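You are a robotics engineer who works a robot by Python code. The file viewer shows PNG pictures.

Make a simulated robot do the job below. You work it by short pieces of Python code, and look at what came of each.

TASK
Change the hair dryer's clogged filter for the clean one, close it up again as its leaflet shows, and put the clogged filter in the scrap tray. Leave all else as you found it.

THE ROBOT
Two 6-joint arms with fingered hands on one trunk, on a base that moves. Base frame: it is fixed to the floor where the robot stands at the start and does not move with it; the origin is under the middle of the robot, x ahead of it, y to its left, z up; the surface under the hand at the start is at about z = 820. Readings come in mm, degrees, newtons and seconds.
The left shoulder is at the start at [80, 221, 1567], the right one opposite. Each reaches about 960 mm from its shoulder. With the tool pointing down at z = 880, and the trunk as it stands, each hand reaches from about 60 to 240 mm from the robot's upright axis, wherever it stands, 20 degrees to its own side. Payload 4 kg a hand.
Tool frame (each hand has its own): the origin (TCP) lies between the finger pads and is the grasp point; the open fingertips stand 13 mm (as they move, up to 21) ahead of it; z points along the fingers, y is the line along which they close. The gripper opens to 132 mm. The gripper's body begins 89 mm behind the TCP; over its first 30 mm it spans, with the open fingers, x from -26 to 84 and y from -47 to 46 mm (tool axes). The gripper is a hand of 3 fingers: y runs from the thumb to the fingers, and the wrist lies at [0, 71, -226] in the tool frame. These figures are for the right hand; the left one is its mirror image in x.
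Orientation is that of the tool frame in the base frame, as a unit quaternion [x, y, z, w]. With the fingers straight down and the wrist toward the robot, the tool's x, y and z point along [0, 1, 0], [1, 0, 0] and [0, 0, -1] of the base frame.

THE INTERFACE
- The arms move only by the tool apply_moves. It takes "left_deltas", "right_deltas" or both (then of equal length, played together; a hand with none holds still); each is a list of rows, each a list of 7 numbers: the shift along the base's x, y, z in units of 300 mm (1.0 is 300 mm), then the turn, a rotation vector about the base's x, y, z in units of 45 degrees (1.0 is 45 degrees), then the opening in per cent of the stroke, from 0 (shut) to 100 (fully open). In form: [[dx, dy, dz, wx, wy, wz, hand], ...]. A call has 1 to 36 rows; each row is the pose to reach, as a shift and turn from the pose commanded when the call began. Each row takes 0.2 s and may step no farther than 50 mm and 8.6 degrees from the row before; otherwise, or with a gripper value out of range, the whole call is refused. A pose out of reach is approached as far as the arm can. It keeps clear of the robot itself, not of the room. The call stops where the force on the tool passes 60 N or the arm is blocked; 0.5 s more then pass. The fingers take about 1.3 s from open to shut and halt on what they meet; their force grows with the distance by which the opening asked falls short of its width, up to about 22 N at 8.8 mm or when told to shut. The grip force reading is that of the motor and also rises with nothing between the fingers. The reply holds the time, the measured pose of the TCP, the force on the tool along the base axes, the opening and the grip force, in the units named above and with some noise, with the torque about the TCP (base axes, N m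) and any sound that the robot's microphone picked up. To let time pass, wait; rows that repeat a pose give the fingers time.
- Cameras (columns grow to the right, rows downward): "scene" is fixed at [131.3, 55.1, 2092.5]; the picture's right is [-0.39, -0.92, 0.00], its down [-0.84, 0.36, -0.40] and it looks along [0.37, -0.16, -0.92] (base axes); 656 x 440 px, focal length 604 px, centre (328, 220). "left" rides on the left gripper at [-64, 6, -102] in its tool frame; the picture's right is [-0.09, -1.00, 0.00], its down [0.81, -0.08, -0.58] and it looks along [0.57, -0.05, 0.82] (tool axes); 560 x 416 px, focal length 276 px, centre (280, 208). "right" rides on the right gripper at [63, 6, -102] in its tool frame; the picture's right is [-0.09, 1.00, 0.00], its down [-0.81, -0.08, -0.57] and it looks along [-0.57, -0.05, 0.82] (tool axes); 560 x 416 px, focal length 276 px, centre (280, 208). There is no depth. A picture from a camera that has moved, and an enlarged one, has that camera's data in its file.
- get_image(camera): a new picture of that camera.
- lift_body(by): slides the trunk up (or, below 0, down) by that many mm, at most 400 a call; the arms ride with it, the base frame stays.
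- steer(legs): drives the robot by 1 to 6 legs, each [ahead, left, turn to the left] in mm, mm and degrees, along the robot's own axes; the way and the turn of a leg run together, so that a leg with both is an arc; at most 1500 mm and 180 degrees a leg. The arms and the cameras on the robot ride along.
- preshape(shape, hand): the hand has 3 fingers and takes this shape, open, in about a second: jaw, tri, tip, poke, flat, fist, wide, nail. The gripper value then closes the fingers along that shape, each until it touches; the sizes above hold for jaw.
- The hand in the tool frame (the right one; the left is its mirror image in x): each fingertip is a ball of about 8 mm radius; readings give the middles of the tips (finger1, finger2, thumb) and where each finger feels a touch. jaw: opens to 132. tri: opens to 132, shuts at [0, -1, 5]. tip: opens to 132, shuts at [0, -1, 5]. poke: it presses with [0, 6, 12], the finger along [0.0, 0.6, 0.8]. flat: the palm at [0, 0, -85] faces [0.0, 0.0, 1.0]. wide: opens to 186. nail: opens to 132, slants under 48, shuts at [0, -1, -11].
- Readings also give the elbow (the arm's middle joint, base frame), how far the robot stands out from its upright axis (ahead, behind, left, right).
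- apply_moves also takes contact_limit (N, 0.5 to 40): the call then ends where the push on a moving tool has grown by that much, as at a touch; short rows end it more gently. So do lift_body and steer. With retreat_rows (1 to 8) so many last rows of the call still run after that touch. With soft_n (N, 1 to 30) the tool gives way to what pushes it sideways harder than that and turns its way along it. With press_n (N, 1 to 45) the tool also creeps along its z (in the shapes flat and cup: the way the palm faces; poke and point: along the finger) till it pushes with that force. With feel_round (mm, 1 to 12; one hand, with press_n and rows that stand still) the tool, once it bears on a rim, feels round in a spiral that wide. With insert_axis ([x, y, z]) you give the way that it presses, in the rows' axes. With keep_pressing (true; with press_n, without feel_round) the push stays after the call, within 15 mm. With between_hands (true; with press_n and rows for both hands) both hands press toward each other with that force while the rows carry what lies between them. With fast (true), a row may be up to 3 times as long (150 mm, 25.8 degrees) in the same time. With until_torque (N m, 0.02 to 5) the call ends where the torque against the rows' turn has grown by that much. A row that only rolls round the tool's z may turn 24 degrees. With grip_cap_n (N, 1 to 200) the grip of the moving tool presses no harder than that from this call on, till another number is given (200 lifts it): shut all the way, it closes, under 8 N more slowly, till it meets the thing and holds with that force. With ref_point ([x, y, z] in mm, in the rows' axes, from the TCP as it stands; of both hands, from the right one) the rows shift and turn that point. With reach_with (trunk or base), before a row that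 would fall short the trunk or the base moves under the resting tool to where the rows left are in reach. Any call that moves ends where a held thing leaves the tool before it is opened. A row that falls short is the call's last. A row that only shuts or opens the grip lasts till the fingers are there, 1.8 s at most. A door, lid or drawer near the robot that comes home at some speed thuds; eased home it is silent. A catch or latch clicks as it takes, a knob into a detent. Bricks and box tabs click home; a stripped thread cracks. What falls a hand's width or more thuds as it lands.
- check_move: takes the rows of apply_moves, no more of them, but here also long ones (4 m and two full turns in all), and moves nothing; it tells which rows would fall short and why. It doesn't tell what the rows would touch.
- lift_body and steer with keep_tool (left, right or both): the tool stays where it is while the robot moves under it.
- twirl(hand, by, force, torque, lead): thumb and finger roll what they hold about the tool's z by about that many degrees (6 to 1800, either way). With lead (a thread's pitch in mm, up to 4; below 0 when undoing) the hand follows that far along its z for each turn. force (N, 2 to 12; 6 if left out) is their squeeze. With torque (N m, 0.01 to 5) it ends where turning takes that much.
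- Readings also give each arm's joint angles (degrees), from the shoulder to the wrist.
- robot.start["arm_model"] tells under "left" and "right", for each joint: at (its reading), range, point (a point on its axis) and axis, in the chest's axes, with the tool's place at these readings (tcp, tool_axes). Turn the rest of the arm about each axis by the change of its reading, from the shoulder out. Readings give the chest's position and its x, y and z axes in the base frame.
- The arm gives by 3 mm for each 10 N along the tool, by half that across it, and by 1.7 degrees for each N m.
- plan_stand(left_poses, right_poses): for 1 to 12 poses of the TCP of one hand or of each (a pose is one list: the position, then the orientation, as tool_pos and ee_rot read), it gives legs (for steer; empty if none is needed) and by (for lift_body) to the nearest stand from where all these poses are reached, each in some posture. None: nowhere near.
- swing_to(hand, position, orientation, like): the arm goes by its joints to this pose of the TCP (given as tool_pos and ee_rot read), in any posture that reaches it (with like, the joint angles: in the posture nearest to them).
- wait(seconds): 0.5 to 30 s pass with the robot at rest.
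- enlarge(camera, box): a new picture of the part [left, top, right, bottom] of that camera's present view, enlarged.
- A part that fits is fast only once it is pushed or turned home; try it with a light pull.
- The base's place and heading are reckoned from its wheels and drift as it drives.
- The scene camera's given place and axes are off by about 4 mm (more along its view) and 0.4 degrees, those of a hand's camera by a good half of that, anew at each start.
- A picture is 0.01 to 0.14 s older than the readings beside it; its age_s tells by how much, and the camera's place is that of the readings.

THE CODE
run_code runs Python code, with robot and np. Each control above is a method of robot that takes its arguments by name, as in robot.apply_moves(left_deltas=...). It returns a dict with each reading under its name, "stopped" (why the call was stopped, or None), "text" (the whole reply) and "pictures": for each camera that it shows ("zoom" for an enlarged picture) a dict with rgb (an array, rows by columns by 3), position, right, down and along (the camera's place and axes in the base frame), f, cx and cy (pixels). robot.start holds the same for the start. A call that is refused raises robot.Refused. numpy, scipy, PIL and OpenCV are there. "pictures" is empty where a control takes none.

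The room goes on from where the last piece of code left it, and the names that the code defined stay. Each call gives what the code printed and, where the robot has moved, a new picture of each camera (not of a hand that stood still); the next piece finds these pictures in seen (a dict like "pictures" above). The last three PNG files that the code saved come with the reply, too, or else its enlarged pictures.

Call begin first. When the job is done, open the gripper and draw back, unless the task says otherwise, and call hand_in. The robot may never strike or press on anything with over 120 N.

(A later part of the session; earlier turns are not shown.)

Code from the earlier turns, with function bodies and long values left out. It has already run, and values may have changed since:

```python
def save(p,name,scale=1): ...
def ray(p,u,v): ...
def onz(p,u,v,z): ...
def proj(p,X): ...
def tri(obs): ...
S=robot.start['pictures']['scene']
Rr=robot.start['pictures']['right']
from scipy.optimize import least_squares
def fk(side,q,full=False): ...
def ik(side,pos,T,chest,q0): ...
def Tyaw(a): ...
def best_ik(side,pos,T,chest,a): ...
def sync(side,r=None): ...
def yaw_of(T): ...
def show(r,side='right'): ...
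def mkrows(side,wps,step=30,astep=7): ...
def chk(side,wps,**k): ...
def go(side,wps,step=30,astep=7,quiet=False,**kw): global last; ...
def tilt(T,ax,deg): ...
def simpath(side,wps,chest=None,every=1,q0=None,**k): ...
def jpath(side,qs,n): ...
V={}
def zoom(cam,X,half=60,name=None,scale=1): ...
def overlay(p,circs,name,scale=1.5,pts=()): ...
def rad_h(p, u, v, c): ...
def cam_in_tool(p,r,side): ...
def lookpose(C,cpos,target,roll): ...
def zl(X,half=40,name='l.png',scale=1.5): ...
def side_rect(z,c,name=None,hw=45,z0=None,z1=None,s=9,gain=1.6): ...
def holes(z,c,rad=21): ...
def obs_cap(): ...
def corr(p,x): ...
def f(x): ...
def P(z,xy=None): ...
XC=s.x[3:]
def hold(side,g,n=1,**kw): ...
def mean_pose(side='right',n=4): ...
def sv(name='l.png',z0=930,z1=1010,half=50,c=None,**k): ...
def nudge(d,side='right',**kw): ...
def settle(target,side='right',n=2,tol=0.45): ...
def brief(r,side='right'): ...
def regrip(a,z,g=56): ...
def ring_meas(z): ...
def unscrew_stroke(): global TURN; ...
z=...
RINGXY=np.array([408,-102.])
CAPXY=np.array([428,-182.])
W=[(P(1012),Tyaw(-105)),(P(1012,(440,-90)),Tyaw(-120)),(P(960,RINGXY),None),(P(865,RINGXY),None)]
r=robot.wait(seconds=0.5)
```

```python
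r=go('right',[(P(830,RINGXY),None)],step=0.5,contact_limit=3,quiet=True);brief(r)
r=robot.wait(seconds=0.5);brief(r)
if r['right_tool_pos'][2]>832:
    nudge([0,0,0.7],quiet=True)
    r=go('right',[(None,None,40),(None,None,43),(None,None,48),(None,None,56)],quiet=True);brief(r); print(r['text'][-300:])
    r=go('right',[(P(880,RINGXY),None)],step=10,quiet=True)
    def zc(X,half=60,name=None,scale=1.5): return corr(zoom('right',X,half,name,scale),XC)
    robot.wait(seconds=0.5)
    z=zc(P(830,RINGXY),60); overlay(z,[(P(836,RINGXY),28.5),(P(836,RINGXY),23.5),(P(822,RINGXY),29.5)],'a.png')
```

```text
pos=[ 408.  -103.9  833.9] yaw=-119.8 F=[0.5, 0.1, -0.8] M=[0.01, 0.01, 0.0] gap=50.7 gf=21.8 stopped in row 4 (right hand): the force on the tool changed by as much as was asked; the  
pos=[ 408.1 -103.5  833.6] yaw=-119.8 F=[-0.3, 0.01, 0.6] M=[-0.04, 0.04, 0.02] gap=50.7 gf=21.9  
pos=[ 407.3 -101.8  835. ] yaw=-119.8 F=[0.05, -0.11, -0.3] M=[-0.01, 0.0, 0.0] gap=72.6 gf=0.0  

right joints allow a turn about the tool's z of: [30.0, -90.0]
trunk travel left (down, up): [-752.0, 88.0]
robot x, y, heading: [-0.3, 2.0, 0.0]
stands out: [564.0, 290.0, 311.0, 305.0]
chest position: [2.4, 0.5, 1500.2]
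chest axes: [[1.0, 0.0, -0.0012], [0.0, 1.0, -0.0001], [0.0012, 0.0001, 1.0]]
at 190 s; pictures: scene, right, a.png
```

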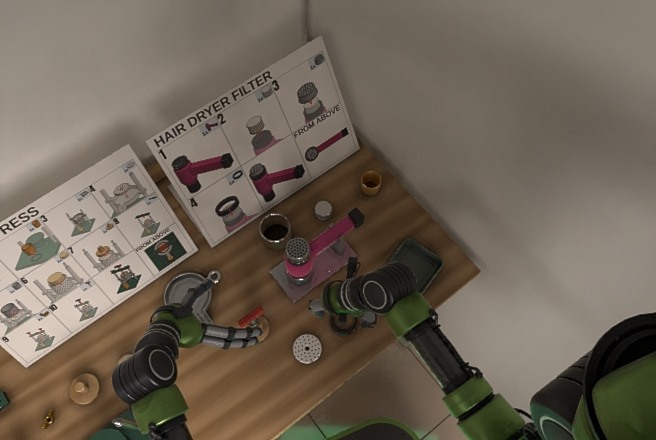

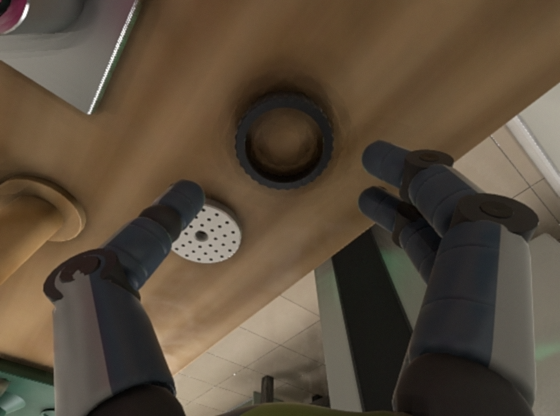

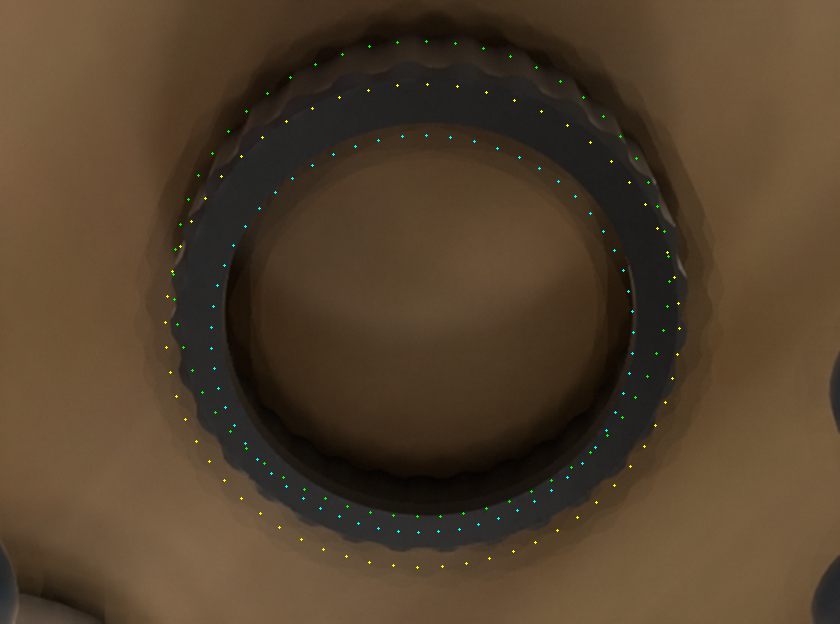

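```python
go('right',[(P(1012,RINGXY),None),(P(1012),Tyaw(-145),50)],step=25,quiet=True)
r=go('right',[(P(977),None)],step=5,contact_limit=4,quiet=True);brief(r)
r=hold('right',0,3,grip_cap_n=12,quiet=True);brief(r);print(r['right_fingertips'],r.get('right_touch'))
z=sv(hw=55,s=8,z1=1020,z0=935)
```

```text
pos=[541.8 -58.2 976.6] yaw=-145.3 F=[-1.0, 0.0, -0.4] M=[-0.03, 0.02, -0.01] gap=65.6 gf=0.2  
pos=[541.7 -58.2 976.5] yaw=-145.3 F=[0.16, 0.12, -0.08] M=[0.0, 0.0, -0.02] gap=37.7 gf=9.1  
[[12.3, 28.2, 4.4], [-11.9, 26.1, 5.1], [0.1, -26.7, 3.8]] [[10.2, 22.4, 5.1], [-8.8, 20.1, 4.7], [1.2, -21.0, 4.3]]
at 197 s; pictures: scene, right, l.png
```

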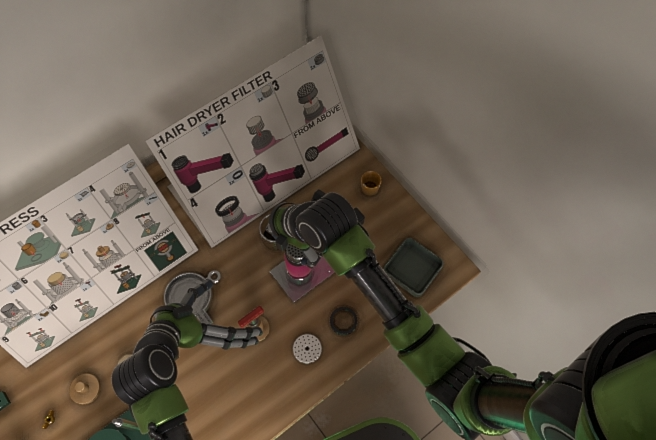

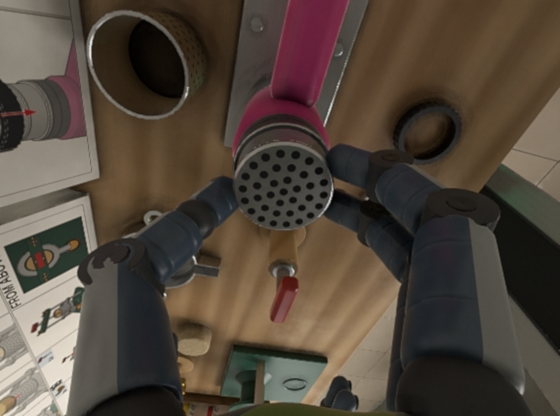

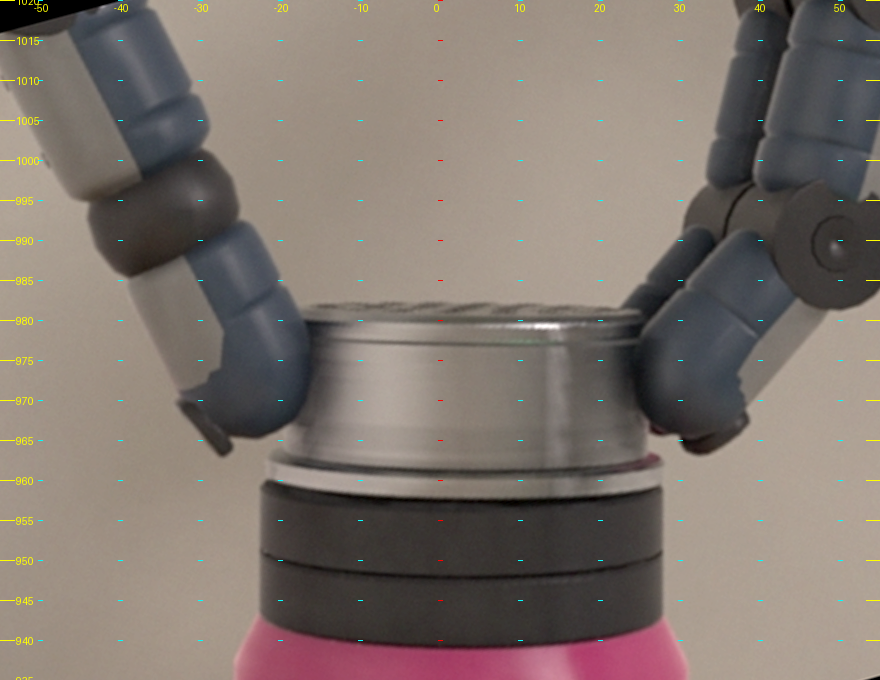

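```python
V['capheld0']=zc(P(975),70); print(V['capheld0']['position'])
r=go('right',[(P(988),None),(None,None),(None,None)],step=2,contact_limit=2.5,quiet=True);brief(r)
z=sv(hw=55,s=8,z1=1020,z0=935,name='a.png')
if not r['stopped']:
    r=go('right',[(P(1008),None),(None,None),(None,None)],step=2,contact_limit=2.5,quiet=True);brief(r)
    z=sv(hw=55,s=8,z1=1020,z0=935); V['oldfilt']=z
```

```text
[ 575.9 -115.7 1082.2]
pos=[543.1 -56.3 988.2] yaw=-145.3 F=[-0.09, -0.28, -0.34] M=[-0.03, 0.01, -0.02] gap=38.0 gf=12.6  
pos=[ 542.3  -58.9 1007.9] yaw=-145.3 F=[-0.48, -0.32, -0.26] M=[0.0, -0.01, 0.0] gap=38.0 gf=11.8
at 201 s; pictures: scene, right, a.png, l.png
```

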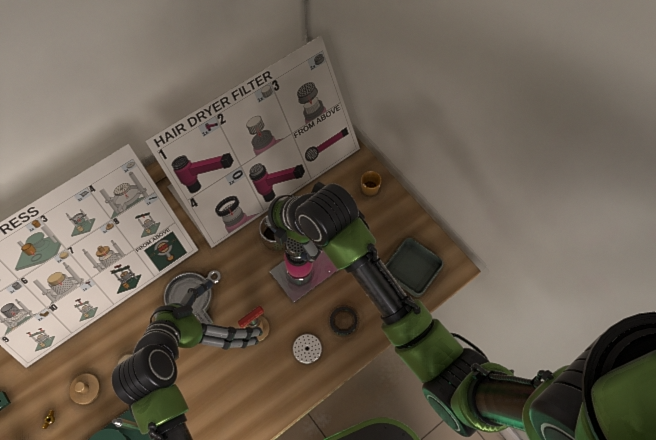

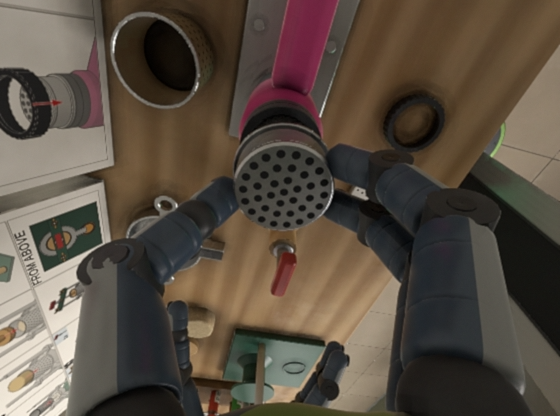

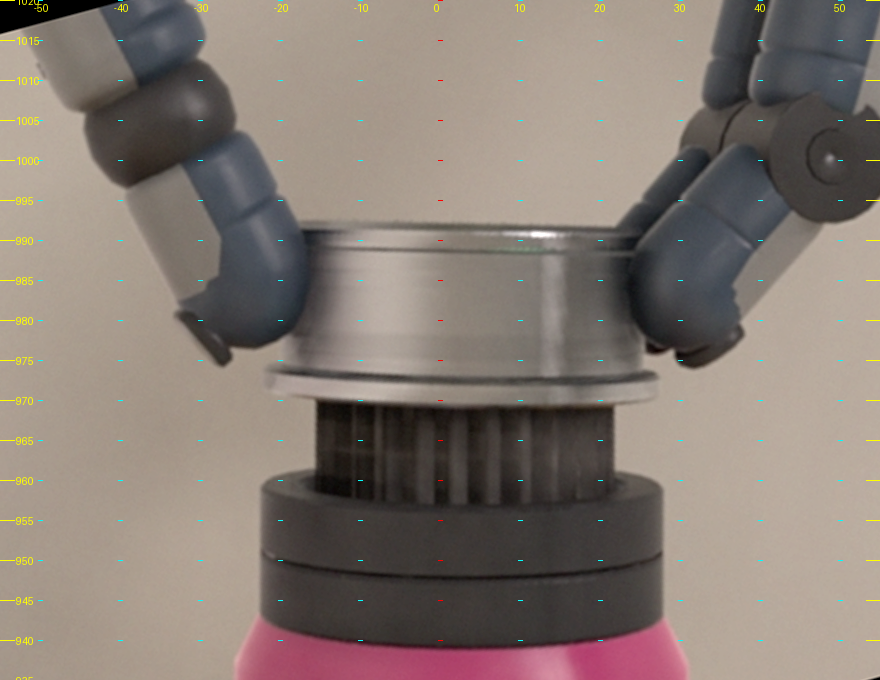

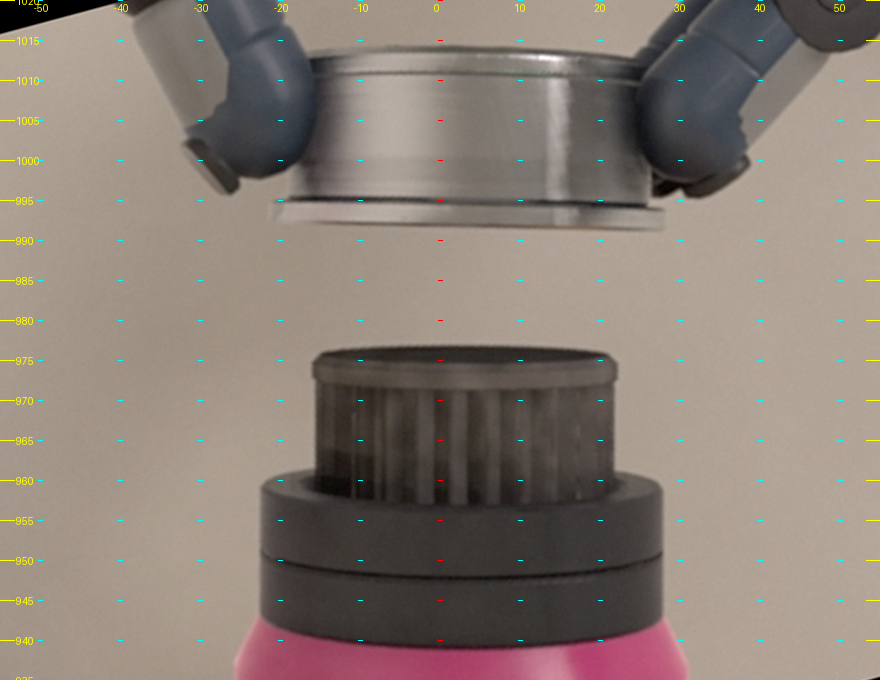

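```python
W=[(P(1020),None),(P(1020,(450,-140)),Tyaw(-135)),(P(960,CAPXY),None),(P(852,CAPXY),None)]
chk('right',W+[(P(830,CAPXY),None)])
r=go('right',W[:3],step=20,quiet=True);brief(r)
r=go('right',W[3:],step=10,contact_limit=5,quiet=True);brief(r)
if not r['stopped']:
    r=go('right',[(P(833,CAPXY),None)],step=0.6,contact_limit=2.5,quiet=True);brief(r)
r=robot.wait(seconds=0.5);brief(r);print(r['right_fingertips'],r.get('right_touch'))
```

```text
14 every row is in reach
right fingertips at the last pose, as now bent (base frame): [[416.0, -209.0, 825.0], [401.0, -190.0, 825.0], [447.0, -161.0, 826.0]]
pos=[ 428.2 -181.   960.3] yaw=-135.2 F=[-0.8, 0.0, -1.1] M=[-0.02, 0.01, -0.02] gap=38.0 gf=12.1  
pos=[ 426.5 -181.4  851.7] yaw=-135.2 F=[0.1, 0.3, -0.5] M=[0.02, 0.0, -0.03] gap=38.0 gf=12.6  
pos=[ 426.6 -181.4  838.8] yaw=-135.3 F=[0.1, 0.4, 0.6] M=[0.01, -0.01, 0.01] gap=37.6 gf=12.2 stopped in row 27 (right hand): the force on the tool changed by as much as was asked; the 
pos=[ 426.3 -181.3  838.8] yaw=-135.3 F=[0.08, -0.32, 0.2] M=[0.01, 0.0, 0.0] gap=37.6 gf=12.2  
[[11.4, 27.3, 4.1], [-12.1, 25.2, 5.2], [-0.2, -28.4, 4.3]] [[10.3, 21.9, 4.2], [-9.9, 19.5, 5.1], [1.1, -20.3, 3.9]]
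at 216 s; pictures: scene, right
```

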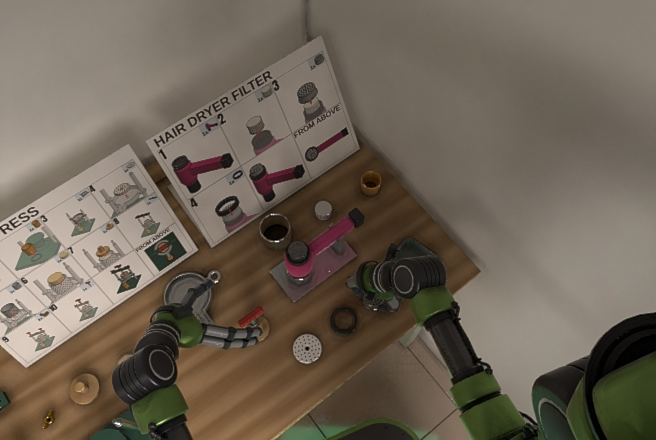

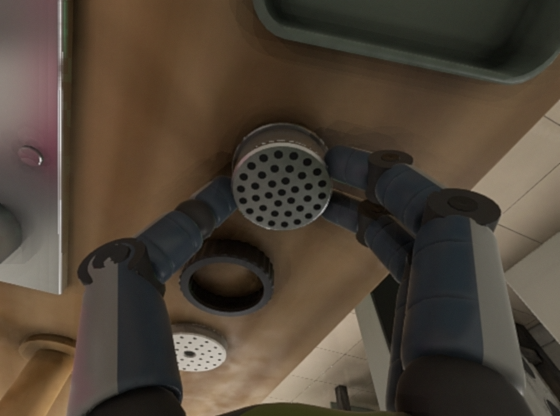

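```python
r=go('right',[(None,None,30),(None,None,33),(None,None,38),(None,None,48)],quiet=True);brief(r)
r=go('right',[(P(885,CAPXY),None)],step=10,quiet=True); robot.wait(seconds=0.5)
z=zc(P(842,CAPXY),55); uv,n,mu=holes(z,P(842,CAPXY)); print(n,onz(z,*uv,842)); CAPXY2=onz(z,*uv,842)[:2]
go('right',[(P(1012,CAPXY),None),(P(1012),Tyaw(-145),44)],step=25,quiet=True); robot.wait(seconds=0.5)
z=zc(P(965),50); overlay(z,[(P(974.6),19),(P(958.6),25.1)],'a.png')
r=go('right',[(P(973.5),None)],step=5,contact_limit=4,quiet=True);brief(r)
r=hold('right',0,3,grip_cap_n=8,quiet=True);brief(r);print(r['right_fingertips'],r.get('right_touch'))
z=sv(hw=55,s=8,z1=1020,z0=935)
```

```text
pos=[ 426.4 -181.4  838.8] yaw=-135.3 F=[0.01, 0.11, 0.26] M=[-0.02, 0.03, -0.01] gap=62.9 gf=0.1  
38 [ 429.4 -183.2  842. ]
pos=[544.9 -59.  974.2] yaw=-144.8 F=[0.9, -0.3, 0.0] M=[0.02, 0.0, -0.02] gap=57.9 gf=0.1  
pos=[544.9 -59.1 974. ] yaw=-144.8 F=[0.17, 0.14, 0.15] M=[-0.02, 0.05, 0.0] gap=32.8 gf=8.4  
[[12.0, 24.2, 5.7], [-11.6, 23.8, 5.3], [-0.4, -23.9, 2.8]] [[8.7, 19.5, 5.4], [-8.1, 18.5, 4.6], [-1.8, -17.2, 3.3]]
at 227 s; pictures: scene, right, a.png, l.png
```

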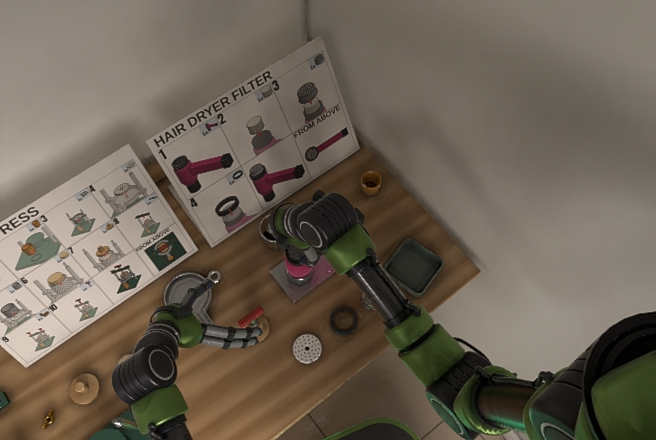

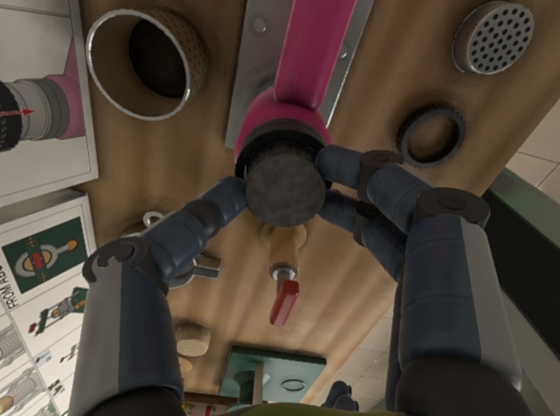

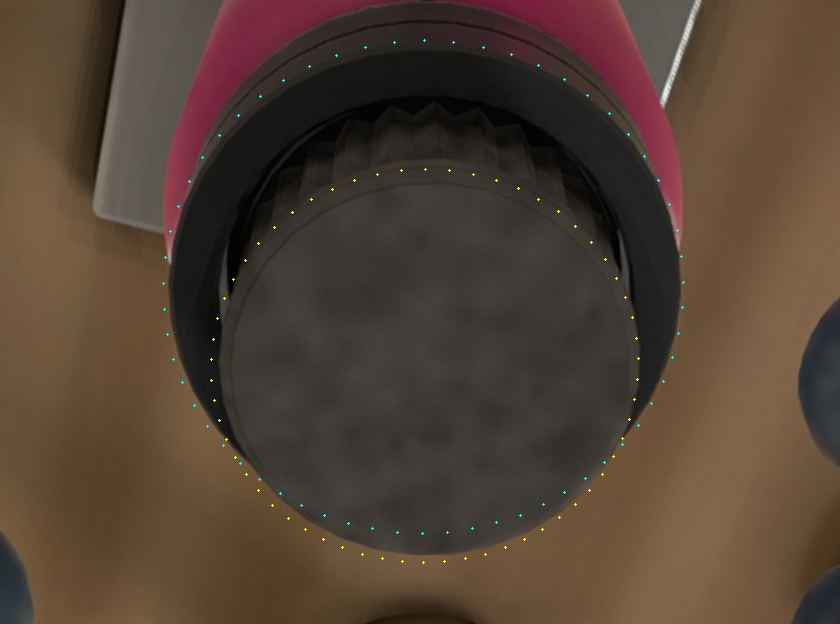

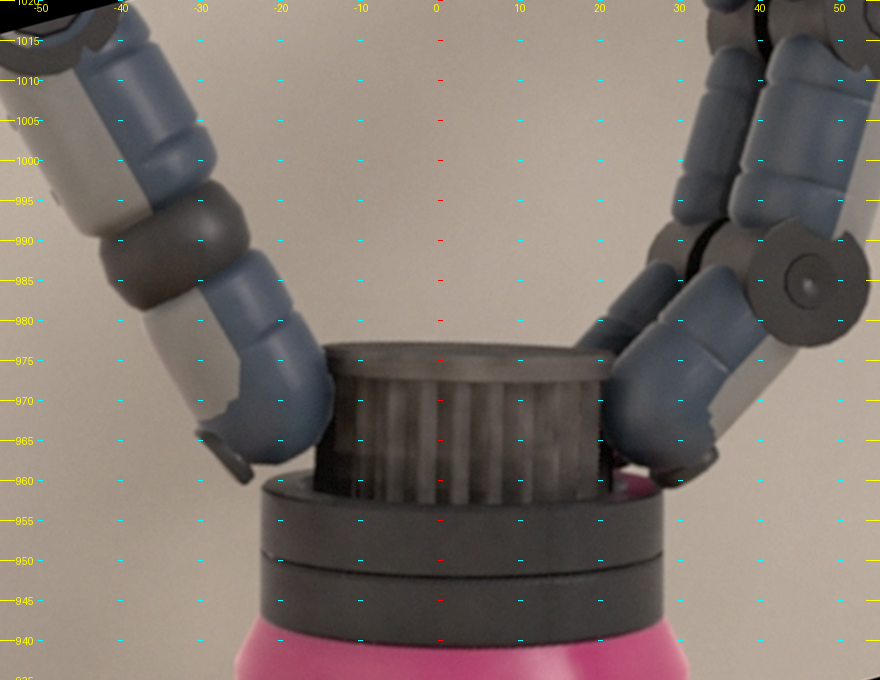

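```python
V['filtheld0']=zc(P(972),70)
r=go('right',[(P(996),None),(None,None),(None,None)],step=2,contact_limit=3,quiet=True);brief(r)
z=sv(hw=55,s=8,z1=1020,z0=935); V['empty']=z
if not r['stopped']:
    sc=robot.enlarge(camera='scene',box=[360,220,470,310])['pictures']['zoom']; save(sc,'b.png'); V['trayS']=sc
    W=[(P(1015),None),(P(1015,(480,-200)),Tyaw(-125)),(P(1000,(475,-280)),Tyaw(-120)),(P(930,(475,-285)),None)]
    chk('right',W+[(P(840,(465,-292)),None)])
    r=go('right',W,step=20,quiet=True);brief(r); robot.wait(seconds=0.5)
    V['trayR']=corr(robot.get_image(camera='right')['pictures']['right'],XC); save(V['trayR'],'a.png',1.5)
```

```text
pos=[543.3 -58.6 995.2] yaw=-144.8 F=[-0.4, -0.32, -0.19] M=[0.01, -0.02, -0.03] gap=32.8 gf=8.3  
17 every row is in reach
right fingertips at the last pose, as now bent (base frame): [[464.0, -318.0, 834.0], [444.0, -306.0, 834.0], [478.0, -270.0, 836.0]]
pos=[ 475.4 -283.1  930.4] yaw=-120.3 F=[-0.1, -0.1, -0.1] M=[0.01, -0.01, 0.02] gap=31.4 gf=7.6
at 235 s; pictures: scene, right, l.png, b.png, a.png
```

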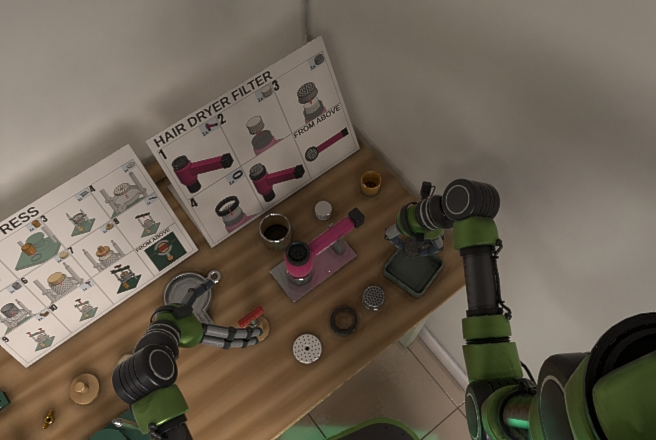

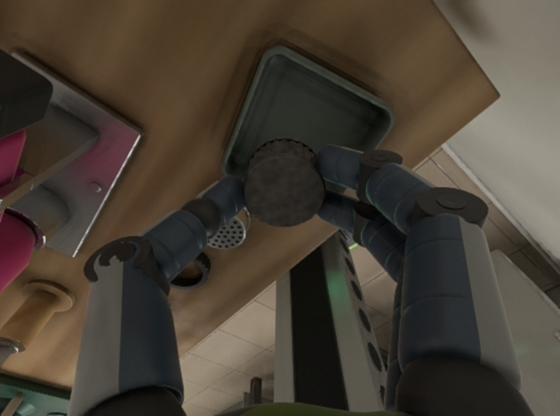

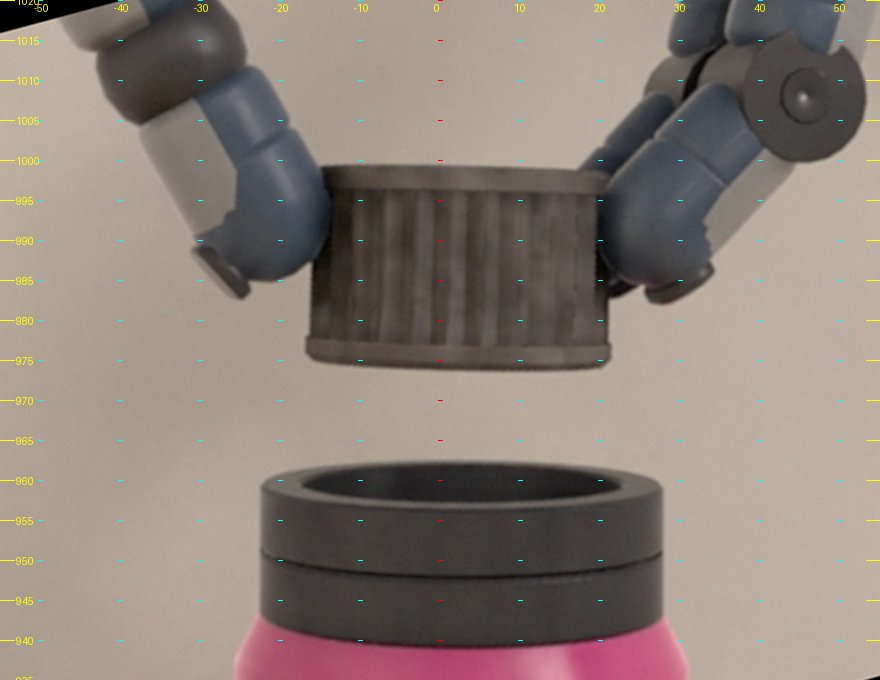

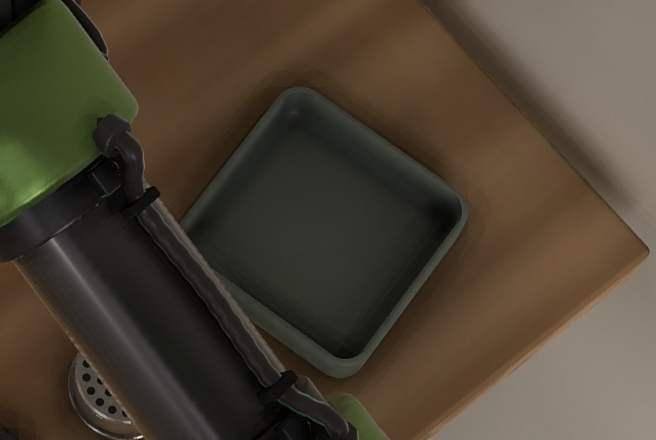

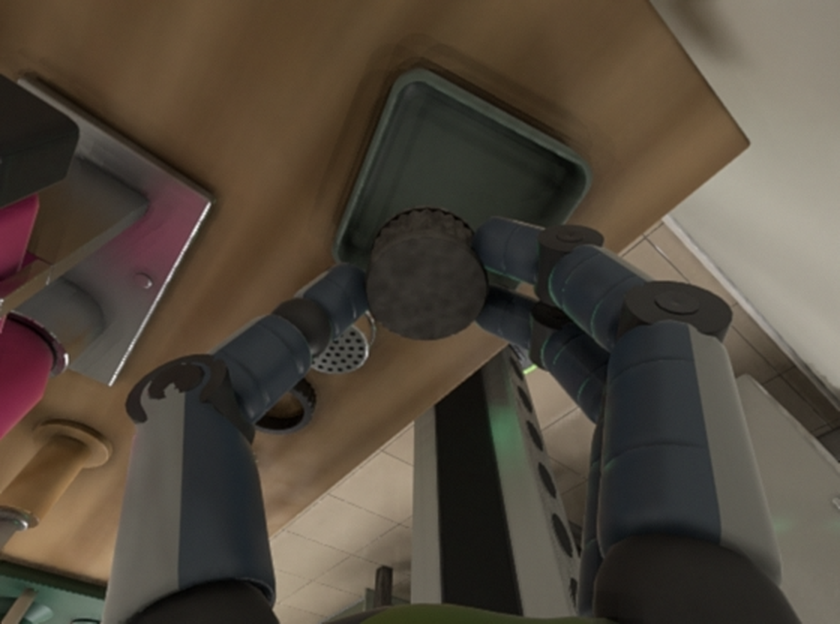

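```python
tr=V['trayR']; sc=V['trayS']
print(tri([(tr,414/1.5,69/1.5),(sc,298,87)]))
print(tri([(tr,590/1.5,172/1.5),(sc,467,205)]))
print(tri([(tr,749/1.5,145/1.5),(sc,650,252)]))
for zz in (842,848):
    print(zz,[onz(tr,u/1.5,v/1.5,zz) for u,v in [(414,69),(590,172),(335,255)]],[onz(sc,u,v,zz) for u,v in [(298,87),(467,205),(347,368)]])
    print([onz(Rr,u,v,zz) for u,v in [(5,80),(68,5),(172,105),(100,165)]])
```

```text
(array([ 520.4, -309.6,  842. ]), [array([-3.2, -0.5]), array([4. , 1.4])])
(array([ 440.1, -352.1,  844.6]), [array([-0.6,  0.1]), array([ 0.8, -0.1])])
(array([ 393.9, -426.2,  818.3]), [array([-0.2,  0. ]), array([ 0.1, -0. ])])
842 [array([ 519.1, -311. ,  842. ]), array([ 438.8, -352.9,  842. ]), array([ 475.2, -228.3,  842. ])] [array([ 521.8, -308.2,  842. ]), array([ 440.8, -352.6,  842. ]), array([ 394.3, -269.2,  842. ])]
[array([ 401. , -275.4,  842. ]), array([ 478.9, -232.9,  842. ]), array([ 531.1, -307.5,  842. ]), array([ 442.8, -356.4,  842. ])]
848 [array([ 519.5, -311.4,  848. ]), array([ 441.6, -351.9,  848. ]), array([ 477. , -231.2,  848. ])] [array([ 519.9, -306.4,  848. ]), array([ 439.3, -350.6,  848. ]), array([ 393. , -267.7,  848. ])]
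[array([ 406.6, -274.9,  848. ]), array([ 482.5, -233.4,  848. ]), array([ 533.5, -306.1,  848. ]), array([ 447.4, -353.9,  848. ])]
at 235 s; pictures: none, as the robot has not moved
```

```python
TRAY=np.array([457.5,-290])
r=go('right',[(P(885,TRAY),Tyaw(-114))],step=10,contact_limit=5,quiet=True);brief(r)
if not r['stopped']:
    r=go('right',[(P(855,TRAY),None)],step=4,contact_limit=3,quiet=True);brief(r)
if not r['stopped']:
    r=go('right',[(P(838,TRAY),None)],step=0.6,contact_limit=2.5,quiet=True);brief(r)
r=robot.wait(seconds=0.5);brief(r);print(r['right_fingertips'],r.get('right_touch'))
```

```text
pos=[ 458.2 -289.5  884.8] yaw=-114.0 F=[-0.4, 1.1, -0.5] M=[0.03, -0.01, 0.02] gap=31.2 gf=8.3  
pos=[ 458.9 -288.5  854.1] yaw=-114.1 F=[0.3, 0.0, -0.1] M=[0.0, -0.01, -0.02] gap=31.2 gf=7.7  
pos=[ 458.5 -288.6  846.2] yaw=-114.1 F=[-0.2, -0.1, -0.4] M=[0.02, -0.01, -0.04] gap=31.2 gf=8.2 stopped in row 17 (right hand): the force on the tool changed by as much as was asked; the 
pos=[ 458.4 -288.6  846.3] yaw=-114.1 F=[-0.02, 0.37, 0.16] M=[0.0, 0.01, 0.01] gap=31.2 gf=8.7  
[[12.0, 24.2, 5.7], [-11.2, 22.8, 4.8], [-0.4, -24.5, 3.4]] [[8.6, 18.9, 4.7], [-8.2, 18.4, 5.6], [-1.1, -17.2, 4.0]]
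at 244 s; pictures: scene, right
```

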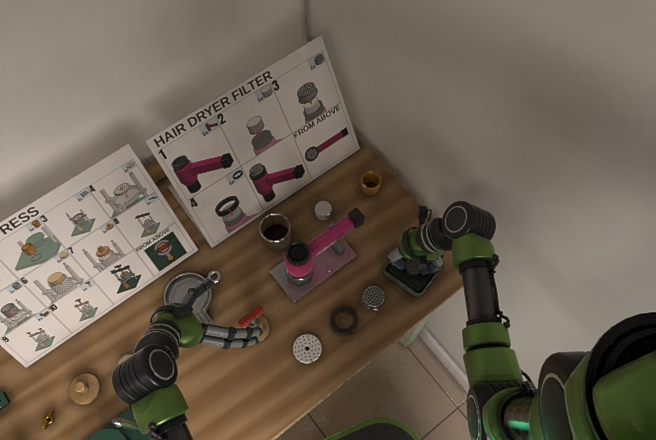

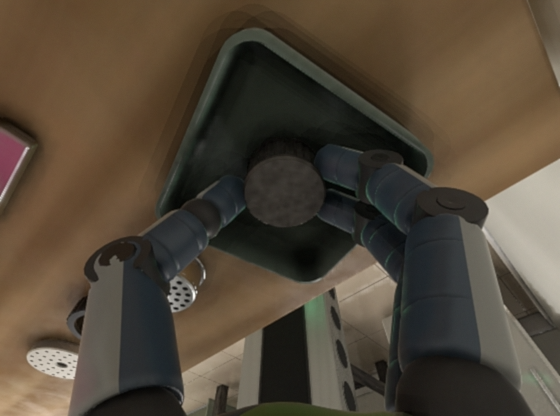

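```python
r=go('right',[(None,None,26),(None,None,29),(None,None,35),(None,None,35)],quiet=True);brief(r)
r=go('right',[(P(900,TRAY),None)],step=8,quiet=True); robot.wait(seconds=0.5)
save(robot.get_image(camera='right')['pictures']['right'],'l.png')
FX=np.array([662,-162.])
r=go('right',[(P(1000,TRAY),None),(P(1000,(600,-190)),Tyaw(-135),44),(P(990,(655,-165)),Tyaw(-150))],step=25); robot.wait(seconds=0.5)
V['f1']=zc(P(845,FX),35,'a.png'); V['f1full']=corr(robot.get_image(camera='right')['pictures']['right'],XC)
r=go('right',[(P(990,(660,-240)),Tyaw(-150))],step=25); robot.wait(seconds=0.5)
V['f2']=zc(P(845,FX),35,'b.png'); V['f2full']=corr(robot.get_image(camera='right')['pictures']['right'],XC)
```

```text
pos=[ 458.4 -288.6  846.2] yaw=-114.1 F=[0.18, 0.03, 0.22] M=[-0.01, 0.0, 0.0] gap=45.8 gf=0.0  
t=251.0 stop=None pos=[ 654.5 -165.1  990.8] yaw=-149.7 z_ax=[-0.0, -0.004, -1.0] F=[1.3, 0.2, -0.2] M=[-0.03, -0.03, -0.02] gap=57.1 gf=0.0 q=[-2.0, 21.0, 0.0, 84.0, 18.0, -70.0, 151.0]
    right joints allow a turn about the tool's z of [10.0, -90.0]
t=252.8 stop=None pos=[ 659.9 -242.6  990.1] yaw=-149.7 z_ax=[-0.0, -0.004, -1.0] F=[0.0, 0.4, 0.0] M=[0.0, 0.0, 0.01] gap=57.1 gf=0.0 q=[6.0, 22.0, 0.0, 82.0, 23.0, -72.0, 143.0]
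    right joints allow a turn about the tool's z of [20.0, -90.0]
at 253 s; pictures: scene, right, l.png, a.png, b.png
```

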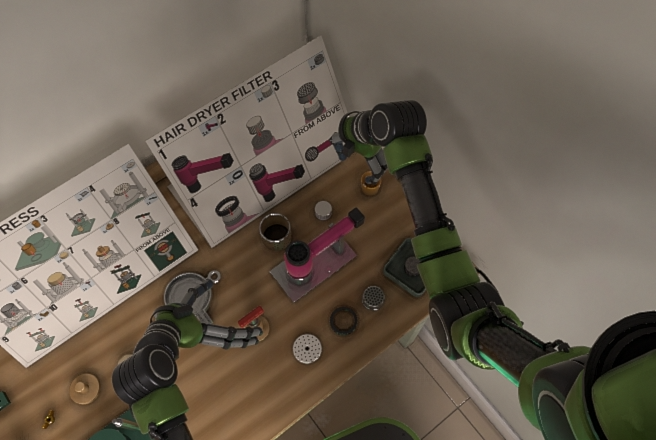

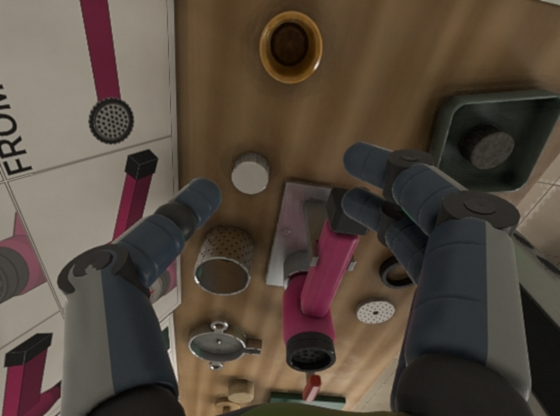

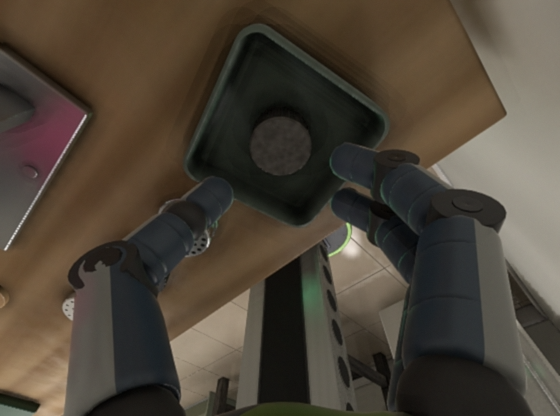

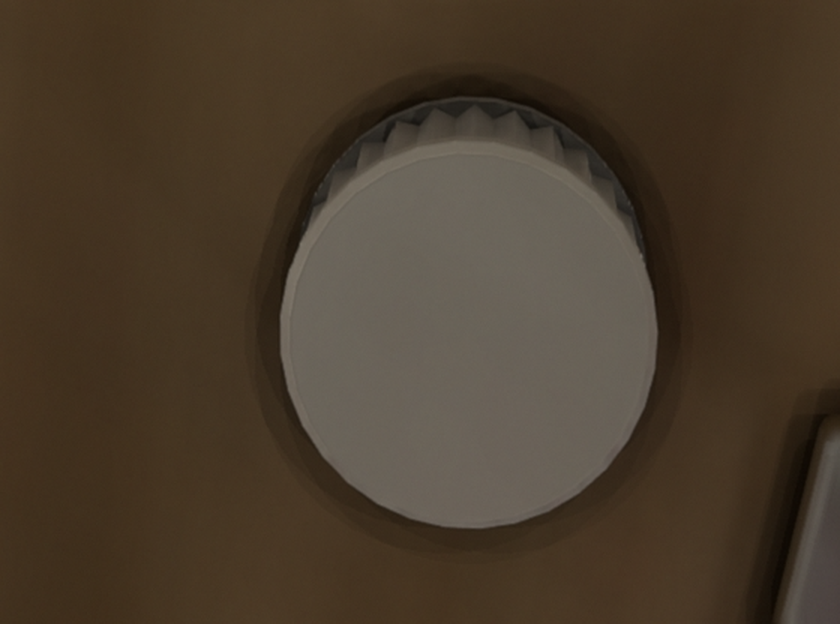

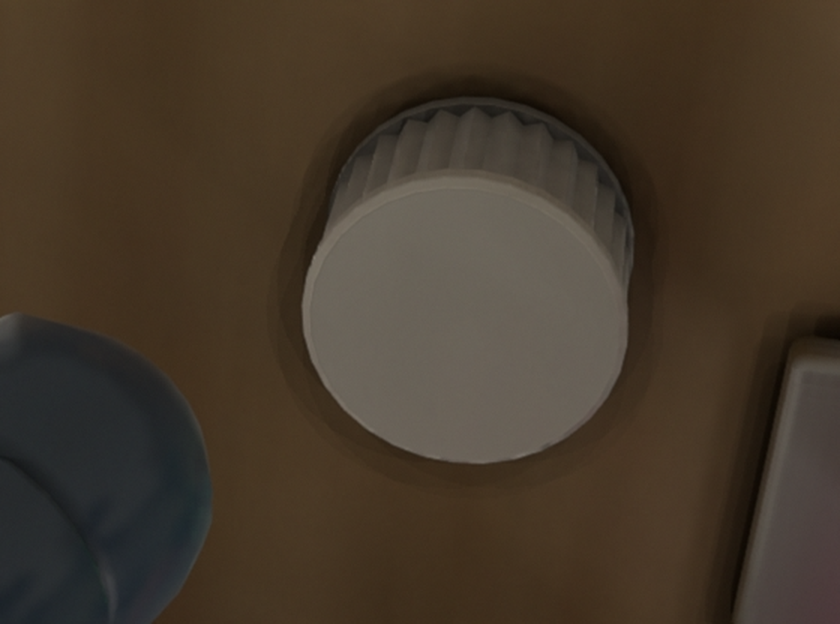

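```python
def fitcirc(obs,c0,r0,fixz=None):
    def g(x):
        zz=x[2] if fixz is None else fixz
        return [np.linalg.norm(onz(p,u,v,zz)[:2]-x[:2])-x[3] for p,u,v in obs]+[(x[2]-c0[2])*1e-3]
    s=least_squares(g,np.r_[c0,r0]); return s.x,np.round(s.fun,2)
o=[(V['f1'],u/1.5,v/1.5) for u,v in [(291,330),(470,153),(647,330),(470,525)]]+[(V['f2'],u/1.5,v/1.5) for u,v in [(312,310),(463,189),(620,335),(470,461)]]
print(fitcirc(o,(662,-162,845),18)); print(fitcirc(o,(662,-162,845),18,845.3))
a=V['f1full'];b=V['f2full']; save(a,'a.png',1.6); save(b,'b.png',1.6)
print('leaflet foot',[onz(b,u,v,821) for u,v in [(176,20),(178,150),(181,300)]])
```

```text
(array([ 658.4, -163. ,  843.7,   17.9]), array([-0.4,  0.1,  0.2,  0.3,  0.2,  0.1, -0.4, -0.1, -0. ]))
(array([ 658.6, -163.7,  845. ,   17.8]), array([-0.3, -0.1,  0.1,  0.5,  0.2,  0.3, -0.3, -0.3,  0. ]))
leaflet foot [array([ 765.2, -263.4,  821. ]), array([ 737.8, -151.1,  821. ]), array([676. ,  97.4, 821. ])]
at 253 s; pictures: a.png, b.png
```

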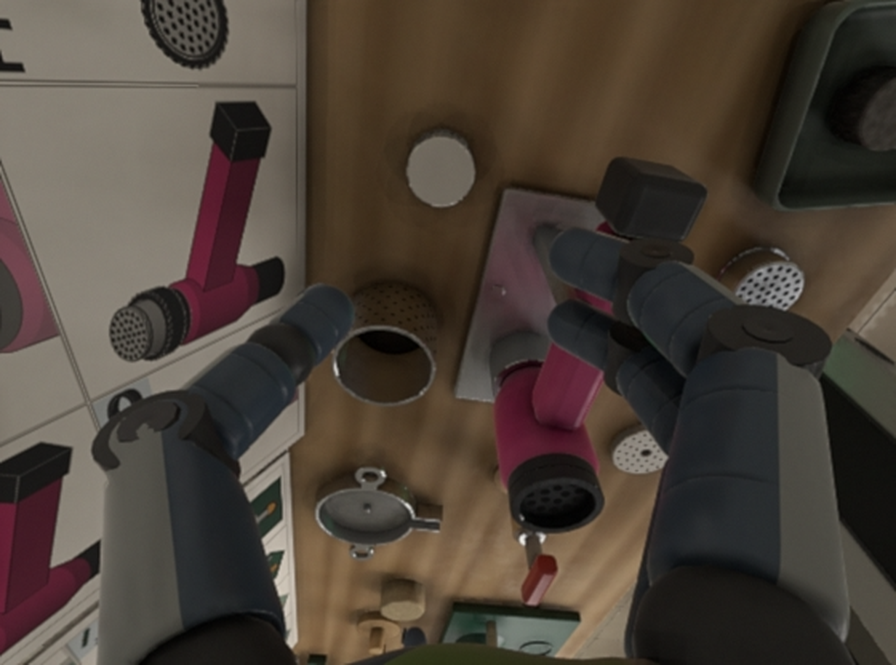

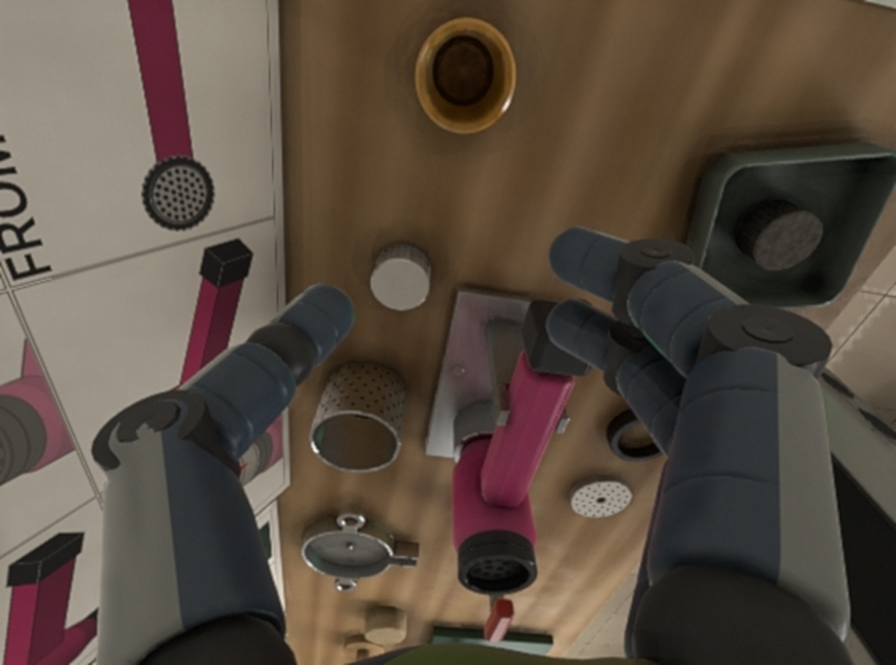

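```python
FX=np.array([658.5,-163.4])
n=np.array([0.971,0.239,0]); foot=np.array([737.8,-151.1,821])
for o in ([(a,186/1.6,20/1.6),(b,178/1.6,193/1.6),(S,311.5,154)],[(a,135/1.6,333/1.6),(S,257,169)]):
    X,res=tri(o); print(X,res,'back',(X-foot)@n,'up',X[2]-821)
print('handle end',tri([(a,655/1.6,207/1.6),(S,356,215.5)]))
print('can',tri([(a,384/1.6,364/1.6),(b,355/1.6,440/1.6)]))
W=[(P(990,FX),Tyaw(-105)),(P(843,FX),None)]
simpath('right',W,every=3); chk('right',W);
```

```text
[ 782.  -183.8  877.8] [array([-3.7, -2.1]), array([-1.4,  0.5]), array([0.5, 1.2])] back 35.1468267661258 up 56.764160692603355
[771.8 -50.9 920.8] [array([-3.8,  0.1]), array([0.4, 1. ])] back 56.993248963081754 up 99.81787299576456
handle end (array([ 585. , -205.7,  924.7]), [array([-2.6,  2. ]), array([ 0.9, -0.1])])
can (array([645.9, -47.9, 875.7]), [array([-0.4, -0.1]), array([0.3, 0.1])])
0 [ 659.8 -229.1  990. ] [  5  23  80  27 -73 137] 0.0 wrist [ 602.9 -271.  1215.7] elbow [ 263.1 -238.4 1172.2]
3 [ 659.1 -196.2  990. ] [  4  26  76  34 -81 122] 0.0 wrist [ 619.3 -254.6 1215.7] elbow [ 277.7 -233.3 1180.5]
6 [ 658.5 -163.4  990. ] [  1  29  71  39 -89 107] 0.0 wrist [ 640.2 -231.7 1215.7] elbow [ 296.9 -225.1 1193.1]
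9 [ 658.5 -163.4  901.8] [  1  31  54  40 -77  97] 0.0 wrist [ 640.2 -231.7 1127.5] elbow [ 303.4 -225.2 1197.8]
11 [ 658.5 -163.4  843. ] [  1  36  34  43 -66  87] 0.0 wrist [ 640.2 -231.7 1068.7] elbow [ 331.7 -225.7 1220.8]
12 every row is in reach
right fingertips at the last pose, as now bent (base frame): [[661.0, -203.0, 838.0], [637.0, -196.0, 838.0], [668.0, -127.0, 839.0]]
at 253 s; pictures: scene
```

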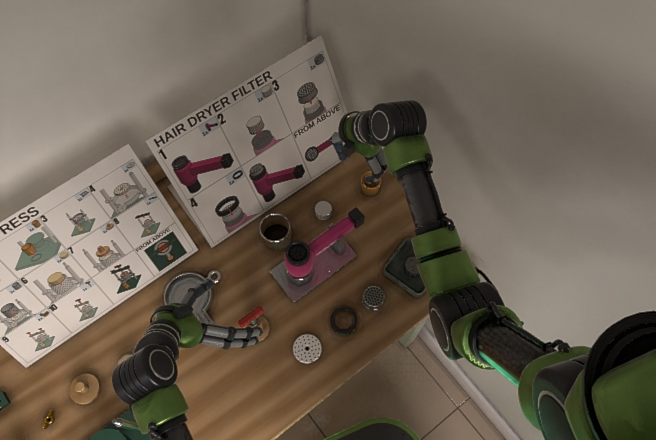

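```python
r=go('right',[(P(990,FX),Tyaw(-105),44)],step=20,quiet=True);brief(r)
r=go('right',[(P(885,FX),None)],step=8,contact_limit=4,quiet=True);brief(r); robot.wait(seconds=0.5)
z=zc(P(845,FX),50); overlay(z,[(P(845,FX),17.8),(P(821,FX),19)],'a.png'); V['f3']=z
zl(P(900,FX),70);
```

```text
pos=[ 658.5 -164.6  989.9] yaw=-104.7 F=[0.4, -0.6, 0.2] M=[0.0, -0.01, 0.0] gap=57.1 gf=0.0  
pos=[ 659.2 -163.7  884.9] yaw=-104.7 F=[-0.1, -0.1, -0.1] M=[0.01, 0.01, 0.02] gap=57.1 gf=0.1
at 260 s; pictures: scene, right, a.png, l.png
```

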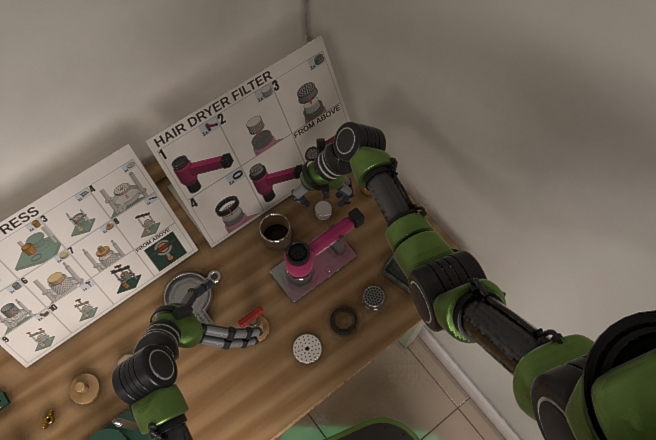

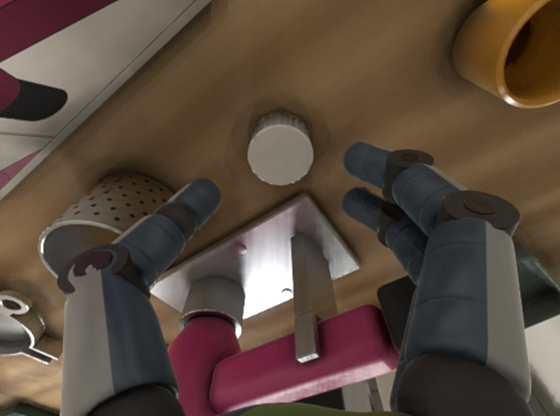

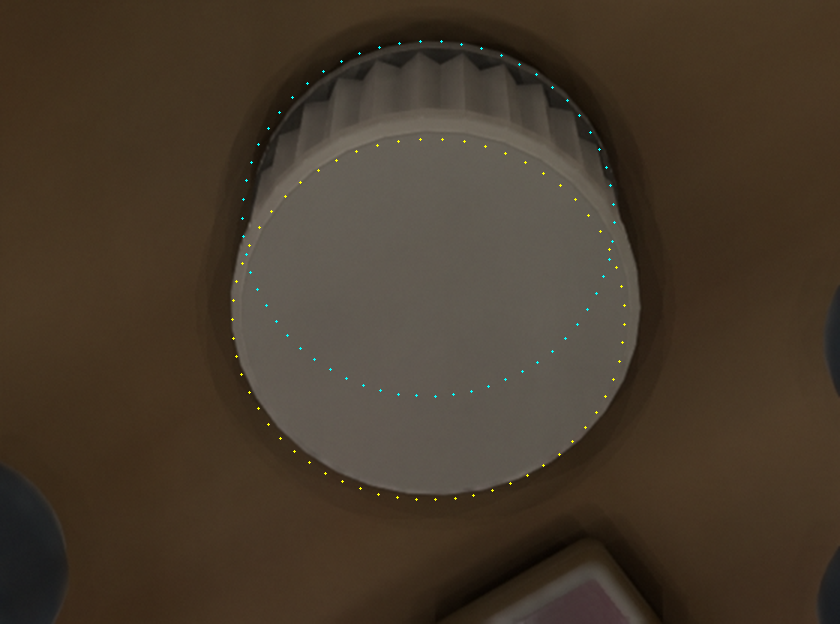

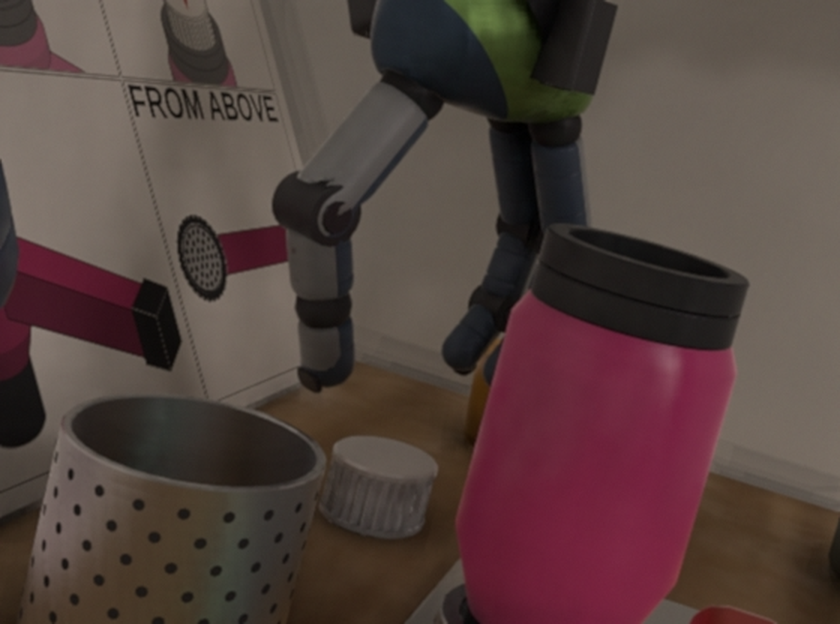

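```python
FX=FX+np.array([0.2,-0.6])
r=go('right',[(P(845,FX),None)],step=4,contact_limit=3,quiet=True);brief(r)
if not r['stopped']:
    r=hold('right',0,4,grip_cap_n=8,quiet=True);brief(r);print(r['right_fingertips'],r.get('right_touch'))
    r=go('right',[(P(865,FX),None)],step=4,quiet=True);brief(r)
    r=go('right',[(P(1010,FX),None)],step=12,quiet=True);brief(r)
    r=go('right',[(P(1015),Tyaw(-145)),(P(1000),None)],step=12,quiet=True);brief(r);print(r['right_fingertips'],r.get('right_touch'))
    robot.wait(seconds=0.5)
    z=sv(hw=55,s=8,z1=1020,z0=935)
    z=zc(P(985),70,'a.png')
```

```text
pos=[ 658.9 -165.   844.9] yaw=-104.8 F=[-0.3, -0.9, 1.0] M=[0.01, 0.0, 0.01] gap=57.1 gf=0.2  
pos=[ 658.8 -165.   844.8] yaw=-104.7 F=[-0.15, -0.02, 0.07] M=[0.02, 0.04, 0.01] gap=31.5 gf=8.3  
[[11.3, 23.9, 5.5], [-12.4, 23.7, 5.6], [-0.5, -23.7, 3.4]] [[8.8, 18.0, 4.7], [-9.1, 17.5, 5.5], [0.0, -17.0, 4.2]]
pos=[ 658.6 -164.7  863. ] yaw=-104.8 F=[0.6, 0.4, 0.8] M=[0.02, -0.01, 0.0] gap=31.5 gf=7.7  
pos=[ 659.  -163.8 1009.5] yaw=-104.7 F=[0.1, 0.1, -0.1] M=[0.03, -0.01, 0.0] gap=31.5 gf=8.5  
pos=[ 543.9  -60.1 1000.7] yaw=-144.9 F=[0.5, 0.0, -0.4] M=[-0.03, 0.04, 0.02] gap=31.5 gf=7.9  
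[[11.3, 23.9, 5.5], [-12.4, 23.7, 5.6], [-0.5, -23.7, 3.4]] [[8.9, 18.1, 5.5], [-9.0, 18.0, 4.9], [-0.1, -17.0, 3.8]]
at 273 s; pictures: scene, right, l.png, a.png
```

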